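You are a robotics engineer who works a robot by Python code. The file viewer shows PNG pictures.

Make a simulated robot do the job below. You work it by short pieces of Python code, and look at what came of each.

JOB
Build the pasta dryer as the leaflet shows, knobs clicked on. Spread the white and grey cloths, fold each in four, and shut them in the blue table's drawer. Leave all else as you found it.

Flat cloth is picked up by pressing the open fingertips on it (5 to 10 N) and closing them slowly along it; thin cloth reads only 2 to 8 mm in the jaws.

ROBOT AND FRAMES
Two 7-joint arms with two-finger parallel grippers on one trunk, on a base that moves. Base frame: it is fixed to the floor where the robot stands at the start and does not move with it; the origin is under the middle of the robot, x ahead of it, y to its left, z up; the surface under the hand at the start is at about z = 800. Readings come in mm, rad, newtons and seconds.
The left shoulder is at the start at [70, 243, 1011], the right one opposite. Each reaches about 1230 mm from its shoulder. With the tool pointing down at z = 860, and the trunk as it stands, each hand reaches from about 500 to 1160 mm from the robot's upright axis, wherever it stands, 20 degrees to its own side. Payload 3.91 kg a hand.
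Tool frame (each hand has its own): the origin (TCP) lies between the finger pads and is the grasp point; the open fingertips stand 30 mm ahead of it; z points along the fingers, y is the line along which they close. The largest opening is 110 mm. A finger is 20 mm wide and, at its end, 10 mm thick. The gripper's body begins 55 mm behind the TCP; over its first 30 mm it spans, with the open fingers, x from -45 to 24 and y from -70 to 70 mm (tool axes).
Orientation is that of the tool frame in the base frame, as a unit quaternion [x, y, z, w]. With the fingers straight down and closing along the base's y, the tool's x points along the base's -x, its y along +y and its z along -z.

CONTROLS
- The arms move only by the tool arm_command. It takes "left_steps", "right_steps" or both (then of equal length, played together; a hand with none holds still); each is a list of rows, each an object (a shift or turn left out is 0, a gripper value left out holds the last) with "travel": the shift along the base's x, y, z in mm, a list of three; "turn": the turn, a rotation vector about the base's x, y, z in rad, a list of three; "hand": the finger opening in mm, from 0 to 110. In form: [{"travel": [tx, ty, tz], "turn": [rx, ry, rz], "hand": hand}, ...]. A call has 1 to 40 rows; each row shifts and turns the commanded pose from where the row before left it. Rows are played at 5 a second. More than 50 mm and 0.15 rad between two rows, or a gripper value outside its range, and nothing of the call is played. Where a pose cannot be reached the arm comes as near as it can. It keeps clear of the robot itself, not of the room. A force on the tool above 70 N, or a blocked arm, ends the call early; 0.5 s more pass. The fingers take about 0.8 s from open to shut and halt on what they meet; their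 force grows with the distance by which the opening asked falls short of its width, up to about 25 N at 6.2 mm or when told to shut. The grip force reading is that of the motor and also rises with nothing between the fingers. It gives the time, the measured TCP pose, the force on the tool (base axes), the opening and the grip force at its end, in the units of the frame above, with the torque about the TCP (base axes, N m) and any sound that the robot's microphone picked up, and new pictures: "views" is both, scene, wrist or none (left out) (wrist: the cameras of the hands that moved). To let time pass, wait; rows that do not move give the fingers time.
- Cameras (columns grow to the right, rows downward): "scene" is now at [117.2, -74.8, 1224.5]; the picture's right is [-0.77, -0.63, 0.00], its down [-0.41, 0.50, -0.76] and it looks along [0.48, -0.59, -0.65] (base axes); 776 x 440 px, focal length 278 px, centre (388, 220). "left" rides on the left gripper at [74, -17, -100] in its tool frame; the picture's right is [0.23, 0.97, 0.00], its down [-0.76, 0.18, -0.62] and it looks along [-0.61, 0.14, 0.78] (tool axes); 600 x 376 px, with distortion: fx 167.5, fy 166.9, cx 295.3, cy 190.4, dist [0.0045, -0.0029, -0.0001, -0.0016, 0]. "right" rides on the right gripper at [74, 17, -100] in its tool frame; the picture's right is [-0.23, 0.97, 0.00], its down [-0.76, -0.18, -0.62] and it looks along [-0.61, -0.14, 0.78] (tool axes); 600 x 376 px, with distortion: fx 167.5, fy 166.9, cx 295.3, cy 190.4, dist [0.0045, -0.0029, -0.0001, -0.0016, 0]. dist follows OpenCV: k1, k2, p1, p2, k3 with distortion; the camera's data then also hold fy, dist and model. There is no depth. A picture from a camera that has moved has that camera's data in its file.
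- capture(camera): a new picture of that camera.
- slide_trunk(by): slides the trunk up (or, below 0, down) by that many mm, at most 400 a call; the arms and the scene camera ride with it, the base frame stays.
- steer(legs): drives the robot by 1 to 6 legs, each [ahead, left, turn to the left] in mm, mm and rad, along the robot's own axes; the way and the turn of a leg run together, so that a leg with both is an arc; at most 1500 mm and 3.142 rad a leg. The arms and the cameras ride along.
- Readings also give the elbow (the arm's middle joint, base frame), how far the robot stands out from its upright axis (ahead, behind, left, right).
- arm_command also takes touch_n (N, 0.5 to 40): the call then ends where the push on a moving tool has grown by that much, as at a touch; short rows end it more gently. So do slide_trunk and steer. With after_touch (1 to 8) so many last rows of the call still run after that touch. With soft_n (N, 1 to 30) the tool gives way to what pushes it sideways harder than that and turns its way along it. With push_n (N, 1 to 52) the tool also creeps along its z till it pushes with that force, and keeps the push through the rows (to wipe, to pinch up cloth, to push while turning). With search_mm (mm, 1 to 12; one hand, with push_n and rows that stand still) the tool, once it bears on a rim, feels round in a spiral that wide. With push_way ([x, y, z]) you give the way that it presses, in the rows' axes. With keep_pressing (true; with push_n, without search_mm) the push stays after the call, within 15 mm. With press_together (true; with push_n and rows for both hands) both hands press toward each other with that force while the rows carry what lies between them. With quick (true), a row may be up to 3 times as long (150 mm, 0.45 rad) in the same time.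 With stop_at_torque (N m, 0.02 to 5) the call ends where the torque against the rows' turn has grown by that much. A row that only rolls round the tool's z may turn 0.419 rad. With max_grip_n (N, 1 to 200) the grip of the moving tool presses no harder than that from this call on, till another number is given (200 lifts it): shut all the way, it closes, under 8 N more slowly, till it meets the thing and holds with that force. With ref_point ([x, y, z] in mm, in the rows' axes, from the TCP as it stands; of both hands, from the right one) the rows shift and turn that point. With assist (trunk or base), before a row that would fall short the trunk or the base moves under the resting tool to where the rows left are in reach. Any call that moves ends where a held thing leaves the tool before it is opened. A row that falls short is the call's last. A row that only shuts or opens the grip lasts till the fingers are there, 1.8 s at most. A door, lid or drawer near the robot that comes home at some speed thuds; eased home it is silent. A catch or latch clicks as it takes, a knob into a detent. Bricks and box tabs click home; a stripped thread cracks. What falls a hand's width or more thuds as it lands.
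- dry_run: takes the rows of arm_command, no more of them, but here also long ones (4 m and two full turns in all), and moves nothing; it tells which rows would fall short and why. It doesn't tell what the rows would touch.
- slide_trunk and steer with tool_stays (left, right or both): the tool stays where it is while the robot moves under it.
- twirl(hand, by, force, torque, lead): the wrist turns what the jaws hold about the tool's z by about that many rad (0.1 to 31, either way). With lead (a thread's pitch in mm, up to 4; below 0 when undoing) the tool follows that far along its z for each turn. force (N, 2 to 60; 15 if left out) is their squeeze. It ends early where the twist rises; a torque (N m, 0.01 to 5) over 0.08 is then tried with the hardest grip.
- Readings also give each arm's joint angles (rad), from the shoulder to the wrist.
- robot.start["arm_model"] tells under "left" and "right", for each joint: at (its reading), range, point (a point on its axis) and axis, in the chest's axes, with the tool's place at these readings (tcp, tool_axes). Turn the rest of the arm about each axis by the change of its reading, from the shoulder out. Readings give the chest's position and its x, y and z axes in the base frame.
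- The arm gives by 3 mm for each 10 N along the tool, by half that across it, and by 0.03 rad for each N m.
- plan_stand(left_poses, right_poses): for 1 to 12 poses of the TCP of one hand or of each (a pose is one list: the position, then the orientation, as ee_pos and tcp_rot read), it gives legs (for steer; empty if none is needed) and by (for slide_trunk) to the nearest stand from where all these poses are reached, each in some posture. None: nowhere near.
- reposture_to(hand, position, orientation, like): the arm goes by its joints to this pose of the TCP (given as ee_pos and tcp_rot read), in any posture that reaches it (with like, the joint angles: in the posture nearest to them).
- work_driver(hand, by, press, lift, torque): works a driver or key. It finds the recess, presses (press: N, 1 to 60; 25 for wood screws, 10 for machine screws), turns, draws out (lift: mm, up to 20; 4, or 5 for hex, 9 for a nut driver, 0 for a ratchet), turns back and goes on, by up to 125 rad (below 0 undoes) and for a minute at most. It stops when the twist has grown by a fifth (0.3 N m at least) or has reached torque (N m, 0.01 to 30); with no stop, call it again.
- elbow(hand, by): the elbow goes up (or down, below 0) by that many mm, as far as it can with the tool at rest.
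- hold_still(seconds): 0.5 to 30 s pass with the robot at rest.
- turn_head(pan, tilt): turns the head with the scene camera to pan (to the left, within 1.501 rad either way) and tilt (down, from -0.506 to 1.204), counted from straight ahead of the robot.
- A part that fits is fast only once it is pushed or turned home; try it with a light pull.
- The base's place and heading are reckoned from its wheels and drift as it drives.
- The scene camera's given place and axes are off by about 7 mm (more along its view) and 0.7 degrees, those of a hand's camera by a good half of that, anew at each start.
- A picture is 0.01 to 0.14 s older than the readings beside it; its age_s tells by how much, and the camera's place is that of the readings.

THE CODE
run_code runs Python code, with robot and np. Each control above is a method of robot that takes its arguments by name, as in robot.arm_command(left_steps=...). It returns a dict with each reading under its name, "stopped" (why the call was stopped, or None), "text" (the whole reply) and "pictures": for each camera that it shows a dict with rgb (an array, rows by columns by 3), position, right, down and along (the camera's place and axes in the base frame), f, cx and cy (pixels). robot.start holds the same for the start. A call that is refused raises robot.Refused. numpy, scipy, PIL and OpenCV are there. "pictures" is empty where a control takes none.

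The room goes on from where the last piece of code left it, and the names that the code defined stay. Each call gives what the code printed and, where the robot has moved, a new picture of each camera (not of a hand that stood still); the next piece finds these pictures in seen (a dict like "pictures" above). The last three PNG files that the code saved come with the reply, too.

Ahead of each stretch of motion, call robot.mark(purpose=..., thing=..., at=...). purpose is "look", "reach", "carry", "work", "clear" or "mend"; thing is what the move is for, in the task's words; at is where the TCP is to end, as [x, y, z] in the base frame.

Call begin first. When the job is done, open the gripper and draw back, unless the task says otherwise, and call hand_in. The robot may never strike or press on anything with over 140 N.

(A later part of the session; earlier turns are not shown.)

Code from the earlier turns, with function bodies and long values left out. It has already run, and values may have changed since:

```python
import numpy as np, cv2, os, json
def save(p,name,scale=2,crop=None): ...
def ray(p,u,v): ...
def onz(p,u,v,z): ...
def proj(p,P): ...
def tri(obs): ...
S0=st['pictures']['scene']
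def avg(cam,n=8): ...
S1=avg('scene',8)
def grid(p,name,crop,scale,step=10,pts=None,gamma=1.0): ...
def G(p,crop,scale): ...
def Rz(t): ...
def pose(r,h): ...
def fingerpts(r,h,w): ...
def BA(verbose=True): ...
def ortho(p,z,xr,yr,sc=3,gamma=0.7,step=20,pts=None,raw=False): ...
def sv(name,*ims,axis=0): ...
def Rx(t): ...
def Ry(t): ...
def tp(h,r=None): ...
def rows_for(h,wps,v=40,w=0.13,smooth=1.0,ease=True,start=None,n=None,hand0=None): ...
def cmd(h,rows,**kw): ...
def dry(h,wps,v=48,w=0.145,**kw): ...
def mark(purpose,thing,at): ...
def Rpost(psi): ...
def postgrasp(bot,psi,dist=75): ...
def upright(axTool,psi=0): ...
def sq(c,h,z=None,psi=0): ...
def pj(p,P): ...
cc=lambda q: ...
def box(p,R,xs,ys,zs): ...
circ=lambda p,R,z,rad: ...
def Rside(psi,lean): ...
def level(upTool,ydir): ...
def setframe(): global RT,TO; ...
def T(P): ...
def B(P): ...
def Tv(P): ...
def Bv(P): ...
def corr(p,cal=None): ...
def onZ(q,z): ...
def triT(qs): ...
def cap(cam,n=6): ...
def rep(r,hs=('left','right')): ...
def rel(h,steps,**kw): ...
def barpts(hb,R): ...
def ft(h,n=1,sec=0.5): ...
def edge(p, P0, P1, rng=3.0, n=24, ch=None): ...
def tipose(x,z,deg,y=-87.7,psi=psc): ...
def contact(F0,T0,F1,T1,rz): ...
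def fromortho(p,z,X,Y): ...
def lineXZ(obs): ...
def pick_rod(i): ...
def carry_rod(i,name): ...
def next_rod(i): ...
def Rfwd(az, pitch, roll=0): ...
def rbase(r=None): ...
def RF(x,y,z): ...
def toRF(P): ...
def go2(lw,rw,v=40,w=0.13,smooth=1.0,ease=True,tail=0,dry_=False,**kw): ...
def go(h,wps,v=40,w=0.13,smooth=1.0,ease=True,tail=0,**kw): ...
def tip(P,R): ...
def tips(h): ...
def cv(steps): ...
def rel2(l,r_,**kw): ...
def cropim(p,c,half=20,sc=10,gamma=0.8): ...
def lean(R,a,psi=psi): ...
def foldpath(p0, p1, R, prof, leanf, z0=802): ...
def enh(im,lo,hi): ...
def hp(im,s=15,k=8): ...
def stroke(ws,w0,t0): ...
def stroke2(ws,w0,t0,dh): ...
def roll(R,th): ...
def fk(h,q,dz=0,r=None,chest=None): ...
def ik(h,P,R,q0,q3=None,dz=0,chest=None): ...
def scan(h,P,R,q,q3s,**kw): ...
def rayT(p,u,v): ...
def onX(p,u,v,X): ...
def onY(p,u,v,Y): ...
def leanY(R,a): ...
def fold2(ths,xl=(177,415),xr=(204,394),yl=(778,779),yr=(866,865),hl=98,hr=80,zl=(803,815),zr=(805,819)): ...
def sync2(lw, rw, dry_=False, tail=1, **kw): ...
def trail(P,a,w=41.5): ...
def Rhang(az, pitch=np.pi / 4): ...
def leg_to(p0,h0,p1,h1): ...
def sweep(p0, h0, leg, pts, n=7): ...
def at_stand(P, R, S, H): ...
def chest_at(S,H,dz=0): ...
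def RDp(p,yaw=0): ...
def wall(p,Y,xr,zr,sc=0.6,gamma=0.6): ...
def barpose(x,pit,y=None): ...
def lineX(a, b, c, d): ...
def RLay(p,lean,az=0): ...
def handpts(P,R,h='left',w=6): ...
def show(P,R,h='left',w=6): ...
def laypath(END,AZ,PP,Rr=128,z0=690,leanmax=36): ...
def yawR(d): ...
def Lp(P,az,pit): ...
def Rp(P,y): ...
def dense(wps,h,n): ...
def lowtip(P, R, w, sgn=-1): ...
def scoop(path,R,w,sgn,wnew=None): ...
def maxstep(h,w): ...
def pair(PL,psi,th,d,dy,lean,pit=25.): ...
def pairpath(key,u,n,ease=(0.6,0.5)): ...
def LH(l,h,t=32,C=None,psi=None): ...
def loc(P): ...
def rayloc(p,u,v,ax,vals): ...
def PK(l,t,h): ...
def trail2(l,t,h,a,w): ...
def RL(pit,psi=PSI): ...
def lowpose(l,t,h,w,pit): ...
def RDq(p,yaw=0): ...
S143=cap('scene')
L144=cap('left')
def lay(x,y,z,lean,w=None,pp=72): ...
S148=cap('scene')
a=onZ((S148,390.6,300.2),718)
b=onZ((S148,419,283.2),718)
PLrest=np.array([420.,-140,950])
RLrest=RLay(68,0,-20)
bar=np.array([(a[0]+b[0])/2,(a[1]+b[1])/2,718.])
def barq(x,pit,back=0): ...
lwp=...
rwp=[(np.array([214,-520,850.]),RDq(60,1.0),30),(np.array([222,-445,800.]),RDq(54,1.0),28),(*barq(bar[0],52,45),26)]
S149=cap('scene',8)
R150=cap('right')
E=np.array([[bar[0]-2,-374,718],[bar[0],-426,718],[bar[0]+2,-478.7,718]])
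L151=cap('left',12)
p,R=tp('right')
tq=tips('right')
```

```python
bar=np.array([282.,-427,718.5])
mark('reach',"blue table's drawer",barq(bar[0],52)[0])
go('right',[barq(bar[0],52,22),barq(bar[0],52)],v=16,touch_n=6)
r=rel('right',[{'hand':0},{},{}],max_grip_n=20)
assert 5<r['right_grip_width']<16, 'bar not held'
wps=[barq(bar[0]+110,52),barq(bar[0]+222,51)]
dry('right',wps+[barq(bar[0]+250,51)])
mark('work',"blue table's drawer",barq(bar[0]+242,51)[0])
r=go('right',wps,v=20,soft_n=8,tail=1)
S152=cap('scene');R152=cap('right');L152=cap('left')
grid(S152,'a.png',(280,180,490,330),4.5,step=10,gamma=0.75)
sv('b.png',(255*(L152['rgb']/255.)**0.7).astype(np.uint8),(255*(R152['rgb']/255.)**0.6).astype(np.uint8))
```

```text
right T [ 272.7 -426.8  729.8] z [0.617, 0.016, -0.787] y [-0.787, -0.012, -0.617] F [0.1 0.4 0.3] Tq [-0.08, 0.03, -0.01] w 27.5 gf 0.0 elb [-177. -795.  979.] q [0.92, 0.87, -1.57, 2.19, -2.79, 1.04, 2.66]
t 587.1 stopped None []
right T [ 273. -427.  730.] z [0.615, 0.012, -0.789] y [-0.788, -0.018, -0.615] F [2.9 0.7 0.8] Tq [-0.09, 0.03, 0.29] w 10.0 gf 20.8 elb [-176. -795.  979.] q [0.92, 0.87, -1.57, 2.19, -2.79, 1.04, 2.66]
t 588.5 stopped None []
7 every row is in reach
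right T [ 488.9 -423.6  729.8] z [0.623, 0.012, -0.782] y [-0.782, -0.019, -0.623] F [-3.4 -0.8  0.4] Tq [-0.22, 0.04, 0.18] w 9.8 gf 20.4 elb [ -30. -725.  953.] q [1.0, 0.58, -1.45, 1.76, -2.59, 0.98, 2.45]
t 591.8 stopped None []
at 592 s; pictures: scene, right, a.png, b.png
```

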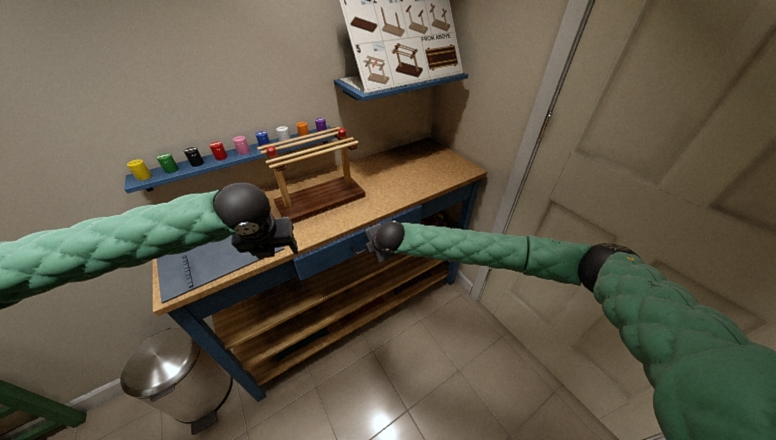

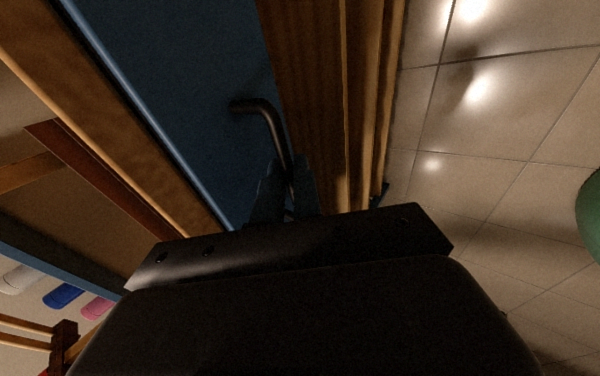

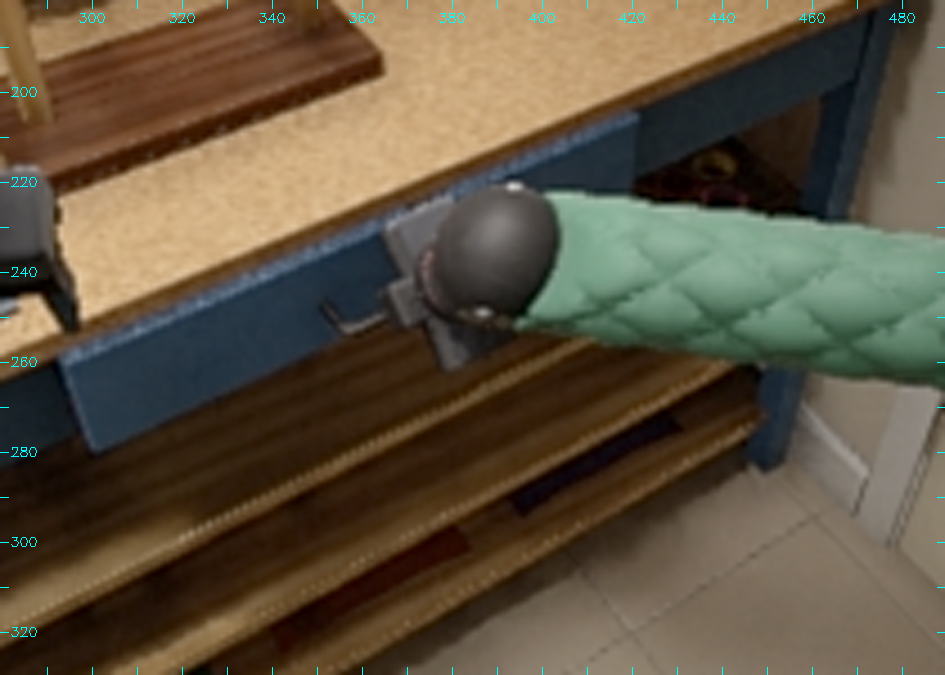

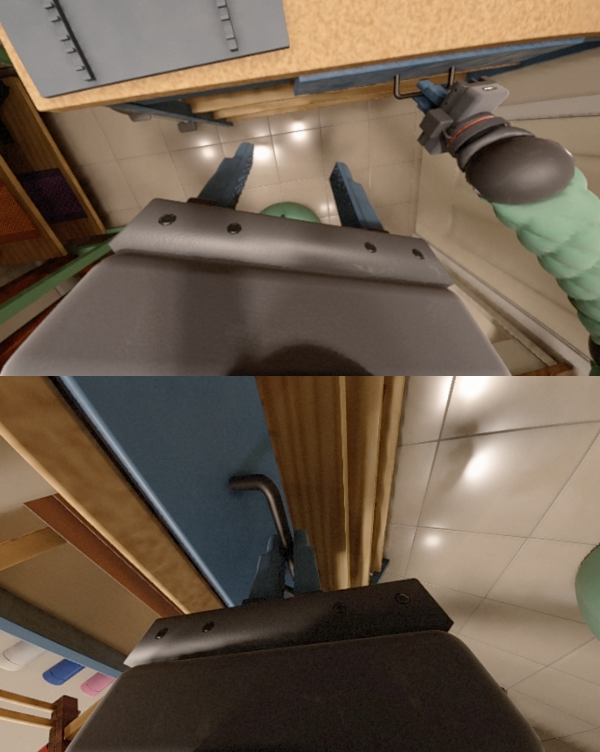

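```python
r=rel('right',[{'travel':[4,0.06,0]}]*10,touch_n=14)
print(tp('right')[0][0]-273)
S153=cap('scene');R153=cap('right');L153=cap('left')
grid(S153,'a.png',(280,180,490,330),4.5,step=10,gamma=0.7)
sv('b.png',(255*(L153['rgb']/255.)**0.7).astype(np.uint8),(255*(R153['rgb']/255.)**0.6).astype(np.uint8))
```

```text
right T [ 515.1 -423.2  729.6] z [0.625, 0.014, -0.78] y [-0.78, -0.017, -0.626] F [-3.1  0.7  0.3] Tq [-0.25, 0.09, 0.27] w 10.0 gf 19.9 elb [ -12. -715.  954.] q [1.01, 0.54, -1.44, 1.7, -2.57, 0.96, 2.43]
t 594.2 stopped stopped in row 10 (right hand): the force on the tool changed by as much as was asked; the commanded pose now lies on the row's line, as far along as the tool got ['heard: thud']
242.0910970556904
at 594 s; pictures: scene, right, a.png, b.png
```

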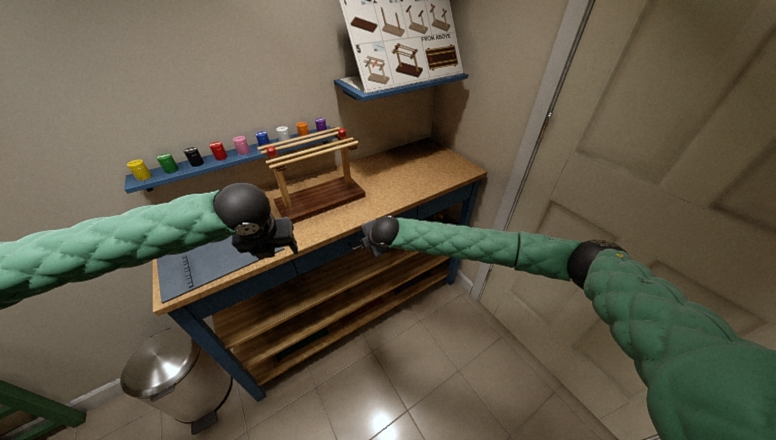

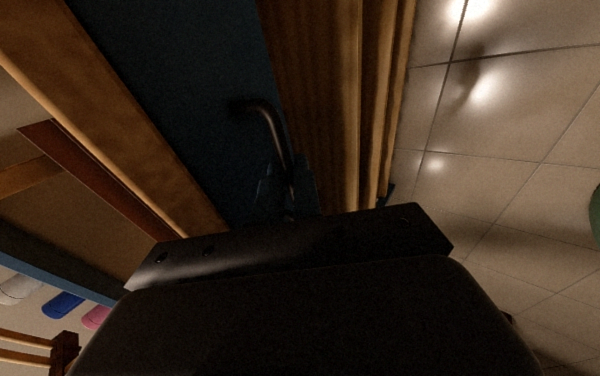

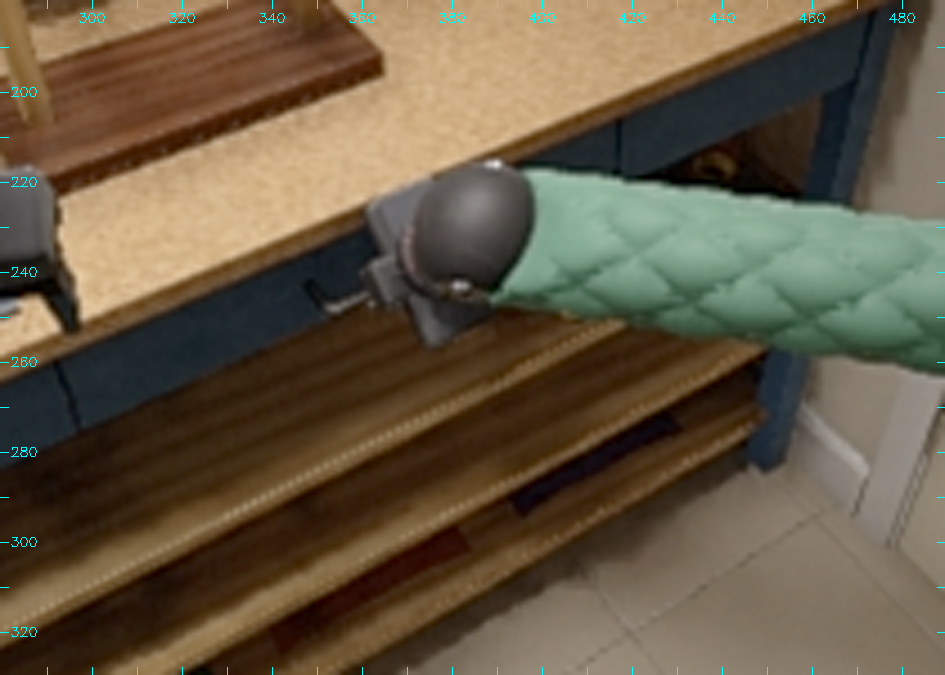

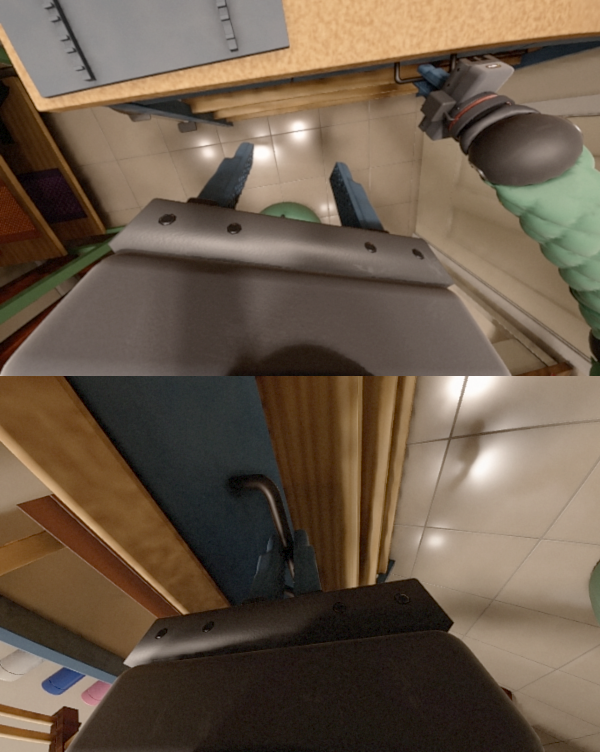

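```python
p,R=tp('right');z=R[:,2]
mark('clear',"blue table's drawer",[300,-470,830])
rel('right',[{'hand':27},{}],max_grip_n=200)
go('right',[(p-28*z,R,27),(p-60*z+[-15,0,0],R,40),(np.array([300,-470,830.]),RDq(58,1),70)],v=26,smooth=0.7,tail=1)
S154=cap('scene',10);R154=cap('right');L154=cap('left')
grid(S154,'a.png',(240,110,490,320),4,step=10,gamma=0.7)
grid(S154,'b.png',(250,115,380,230),8,step=10,gamma=0.8)
sv('c.png',(255*(L154['rgb']/255.)**0.7).astype(np.uint8),(255*(R154['rgb']/255.)**0.6).astype(np.uint8))
print(onZ((S154,353,248.5),718))
```

```text
right T [ 515.3 -424.1  730. ] z [0.627, 0.014, -0.779] y [-0.779, -0.006, -0.627] F [-0.3  0.1  0.3] Tq [-0.06, -0.01, 0.01] w 27.0 gf 0.1 elb [ -14. -715.  953.] q [1.01, 0.54, -1.44, 1.7, -2.57, 0.96, 2.44]
t 594.9 stopped None []
right T [ 300.5 -469.4  830. ] z [0.537, 0.006, -0.844] y [-0.844, -0.012, -0.537] F [-0.1  0.4  0.1] Tq [-0.07, 0.0, -0.01] w 71.0 gf 0.1 elb [-170. -812. 1024.] q [1.03, 0.91, -1.42, 2.22, -2.45, 1.17, 2.48]
t 598.6 stopped None []
[ 526.  -370.1  718. ]
at 599 s; pictures: scene, right, a.png, b.png, c.png
```

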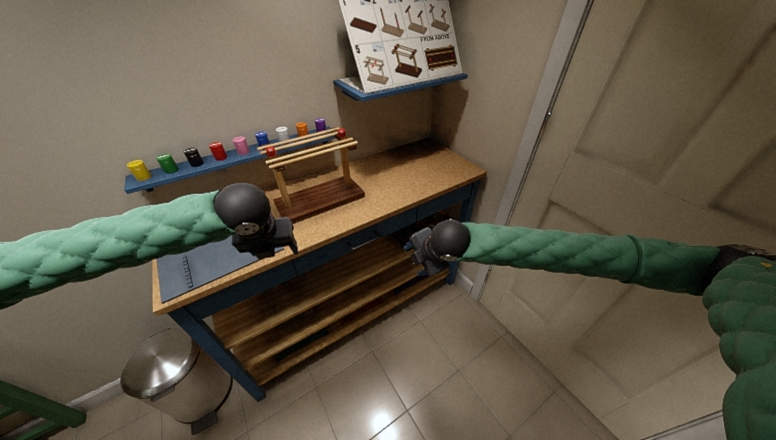

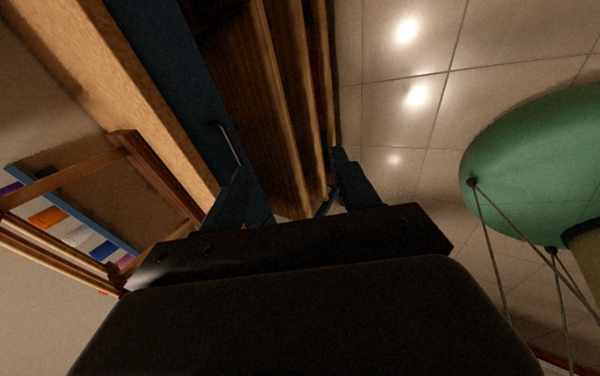

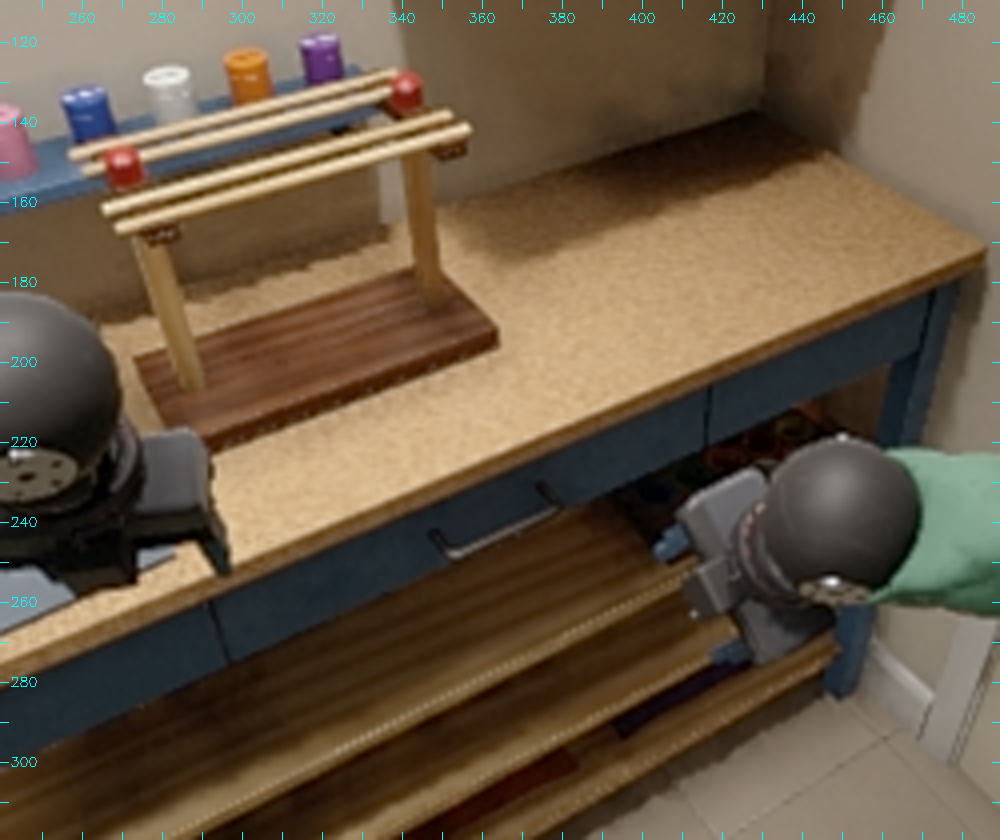

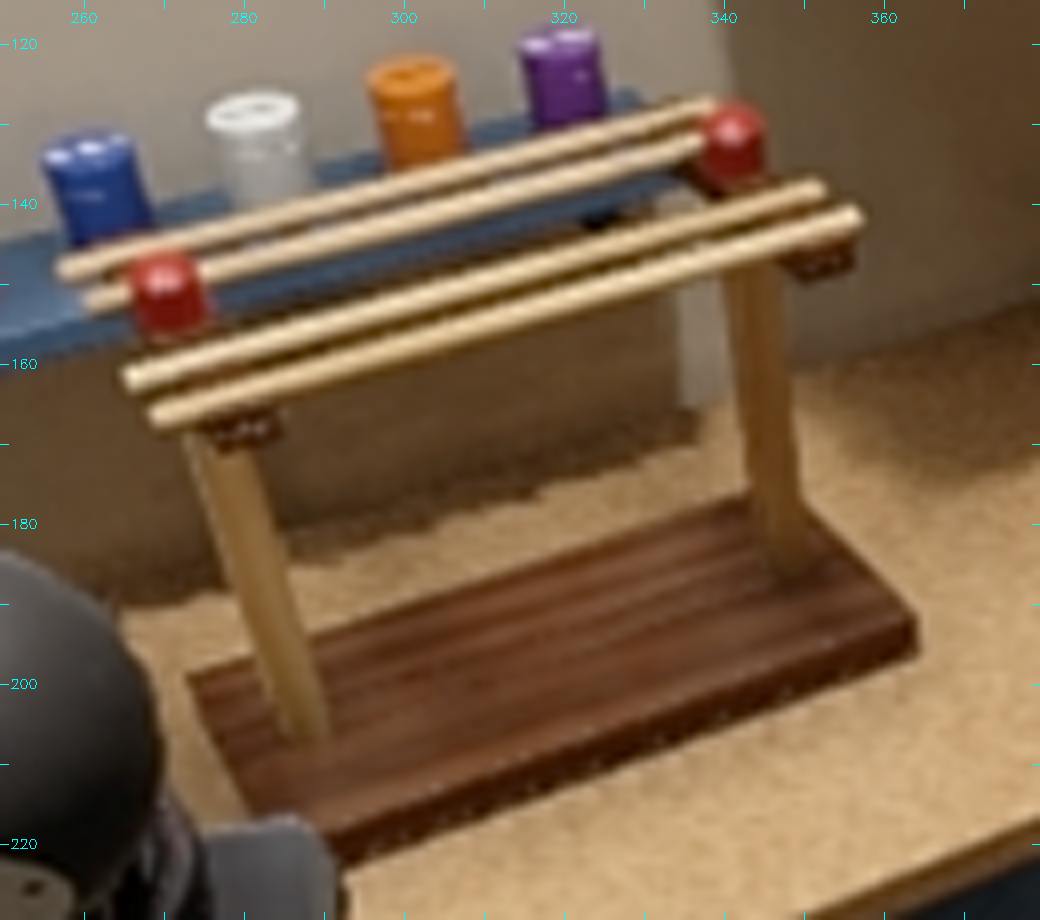

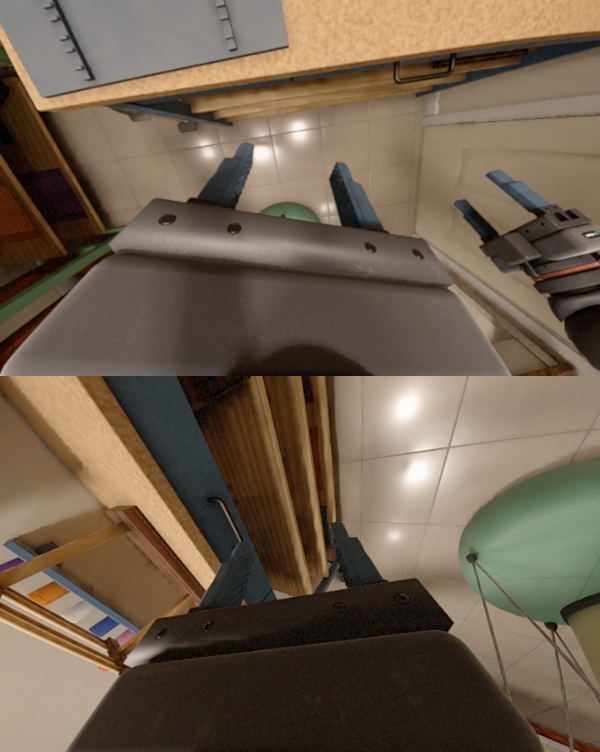

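```python
S155=cap('scene',16)
grid(S155,'a.png',(335,0,475,100),8,step=10,gamma=0.9)
sv('b.png',(255*(S0['rgb']/255.)**0.75).astype(np.uint8),(255*(S155['rgb']/255.)**0.75).astype(np.uint8))
sv('c.png',(255*(S1['rgb']/255.)**0.75).astype(np.uint8),(255*(S143['rgb']/255.)**0.75).astype(np.uint8))
```

```text
at 599 s; pictures: a.png, b.png, c.png
```

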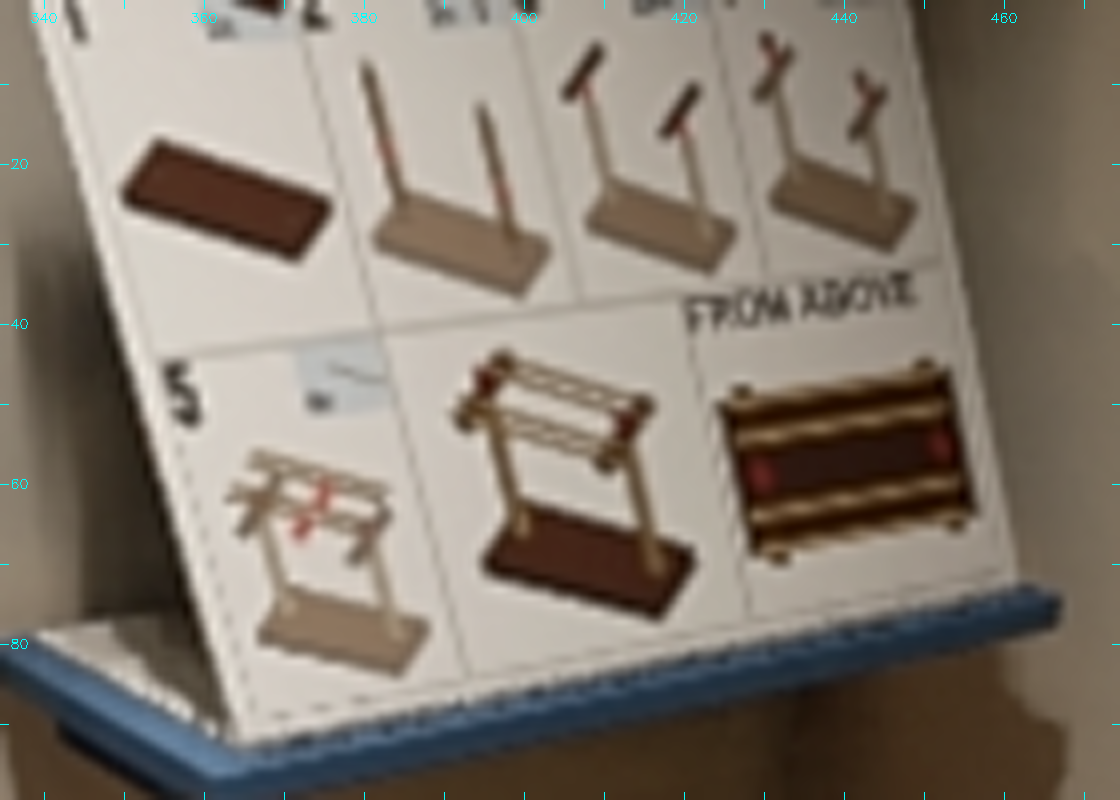

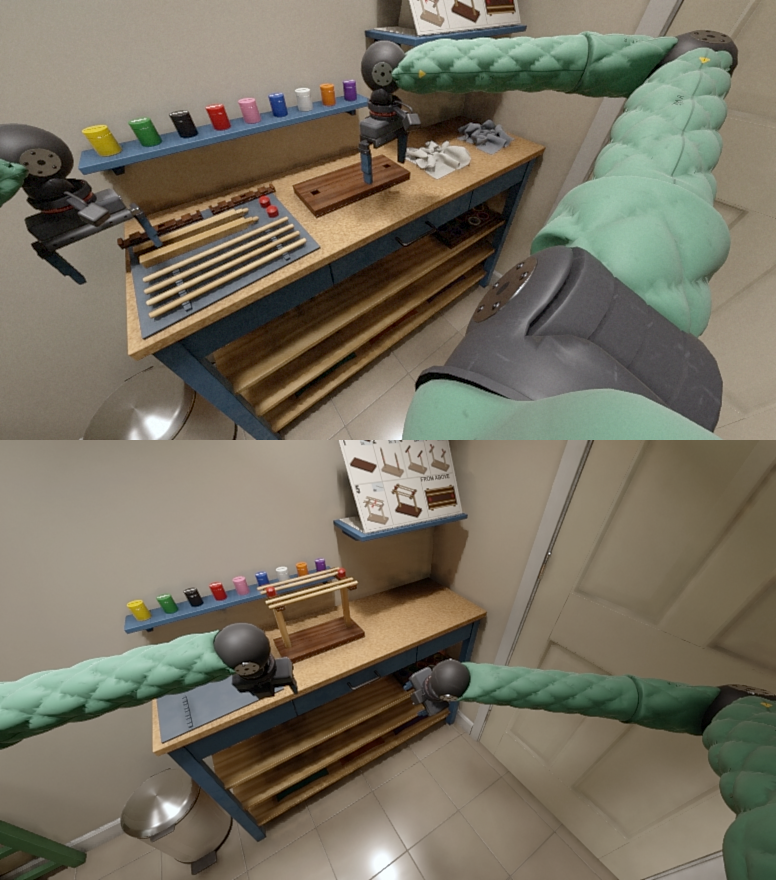

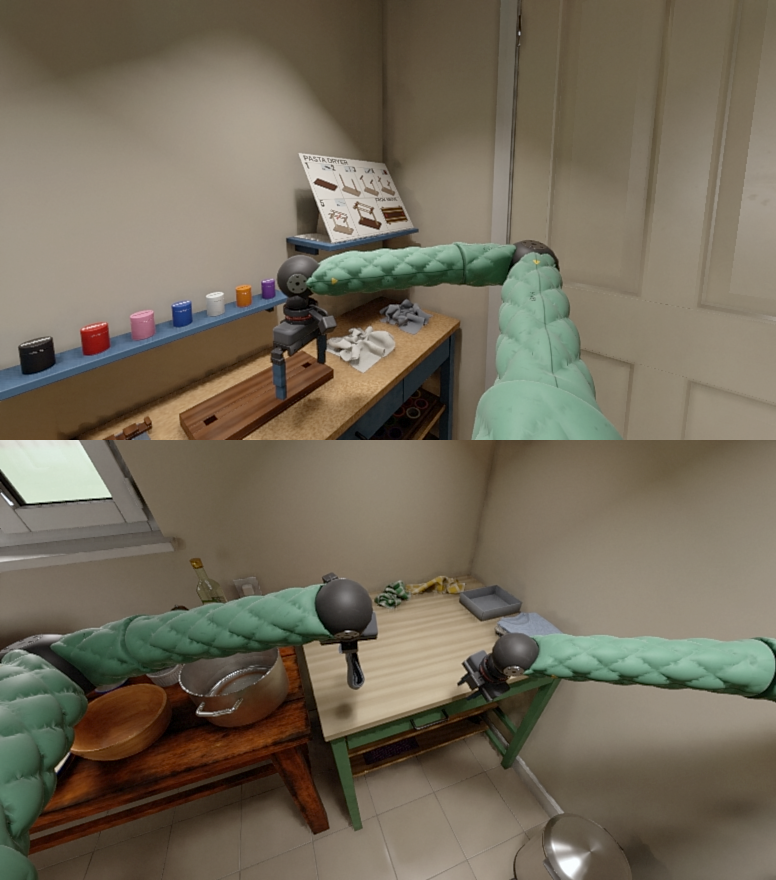

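Request:
hand_in()

```text
Handed in.
```

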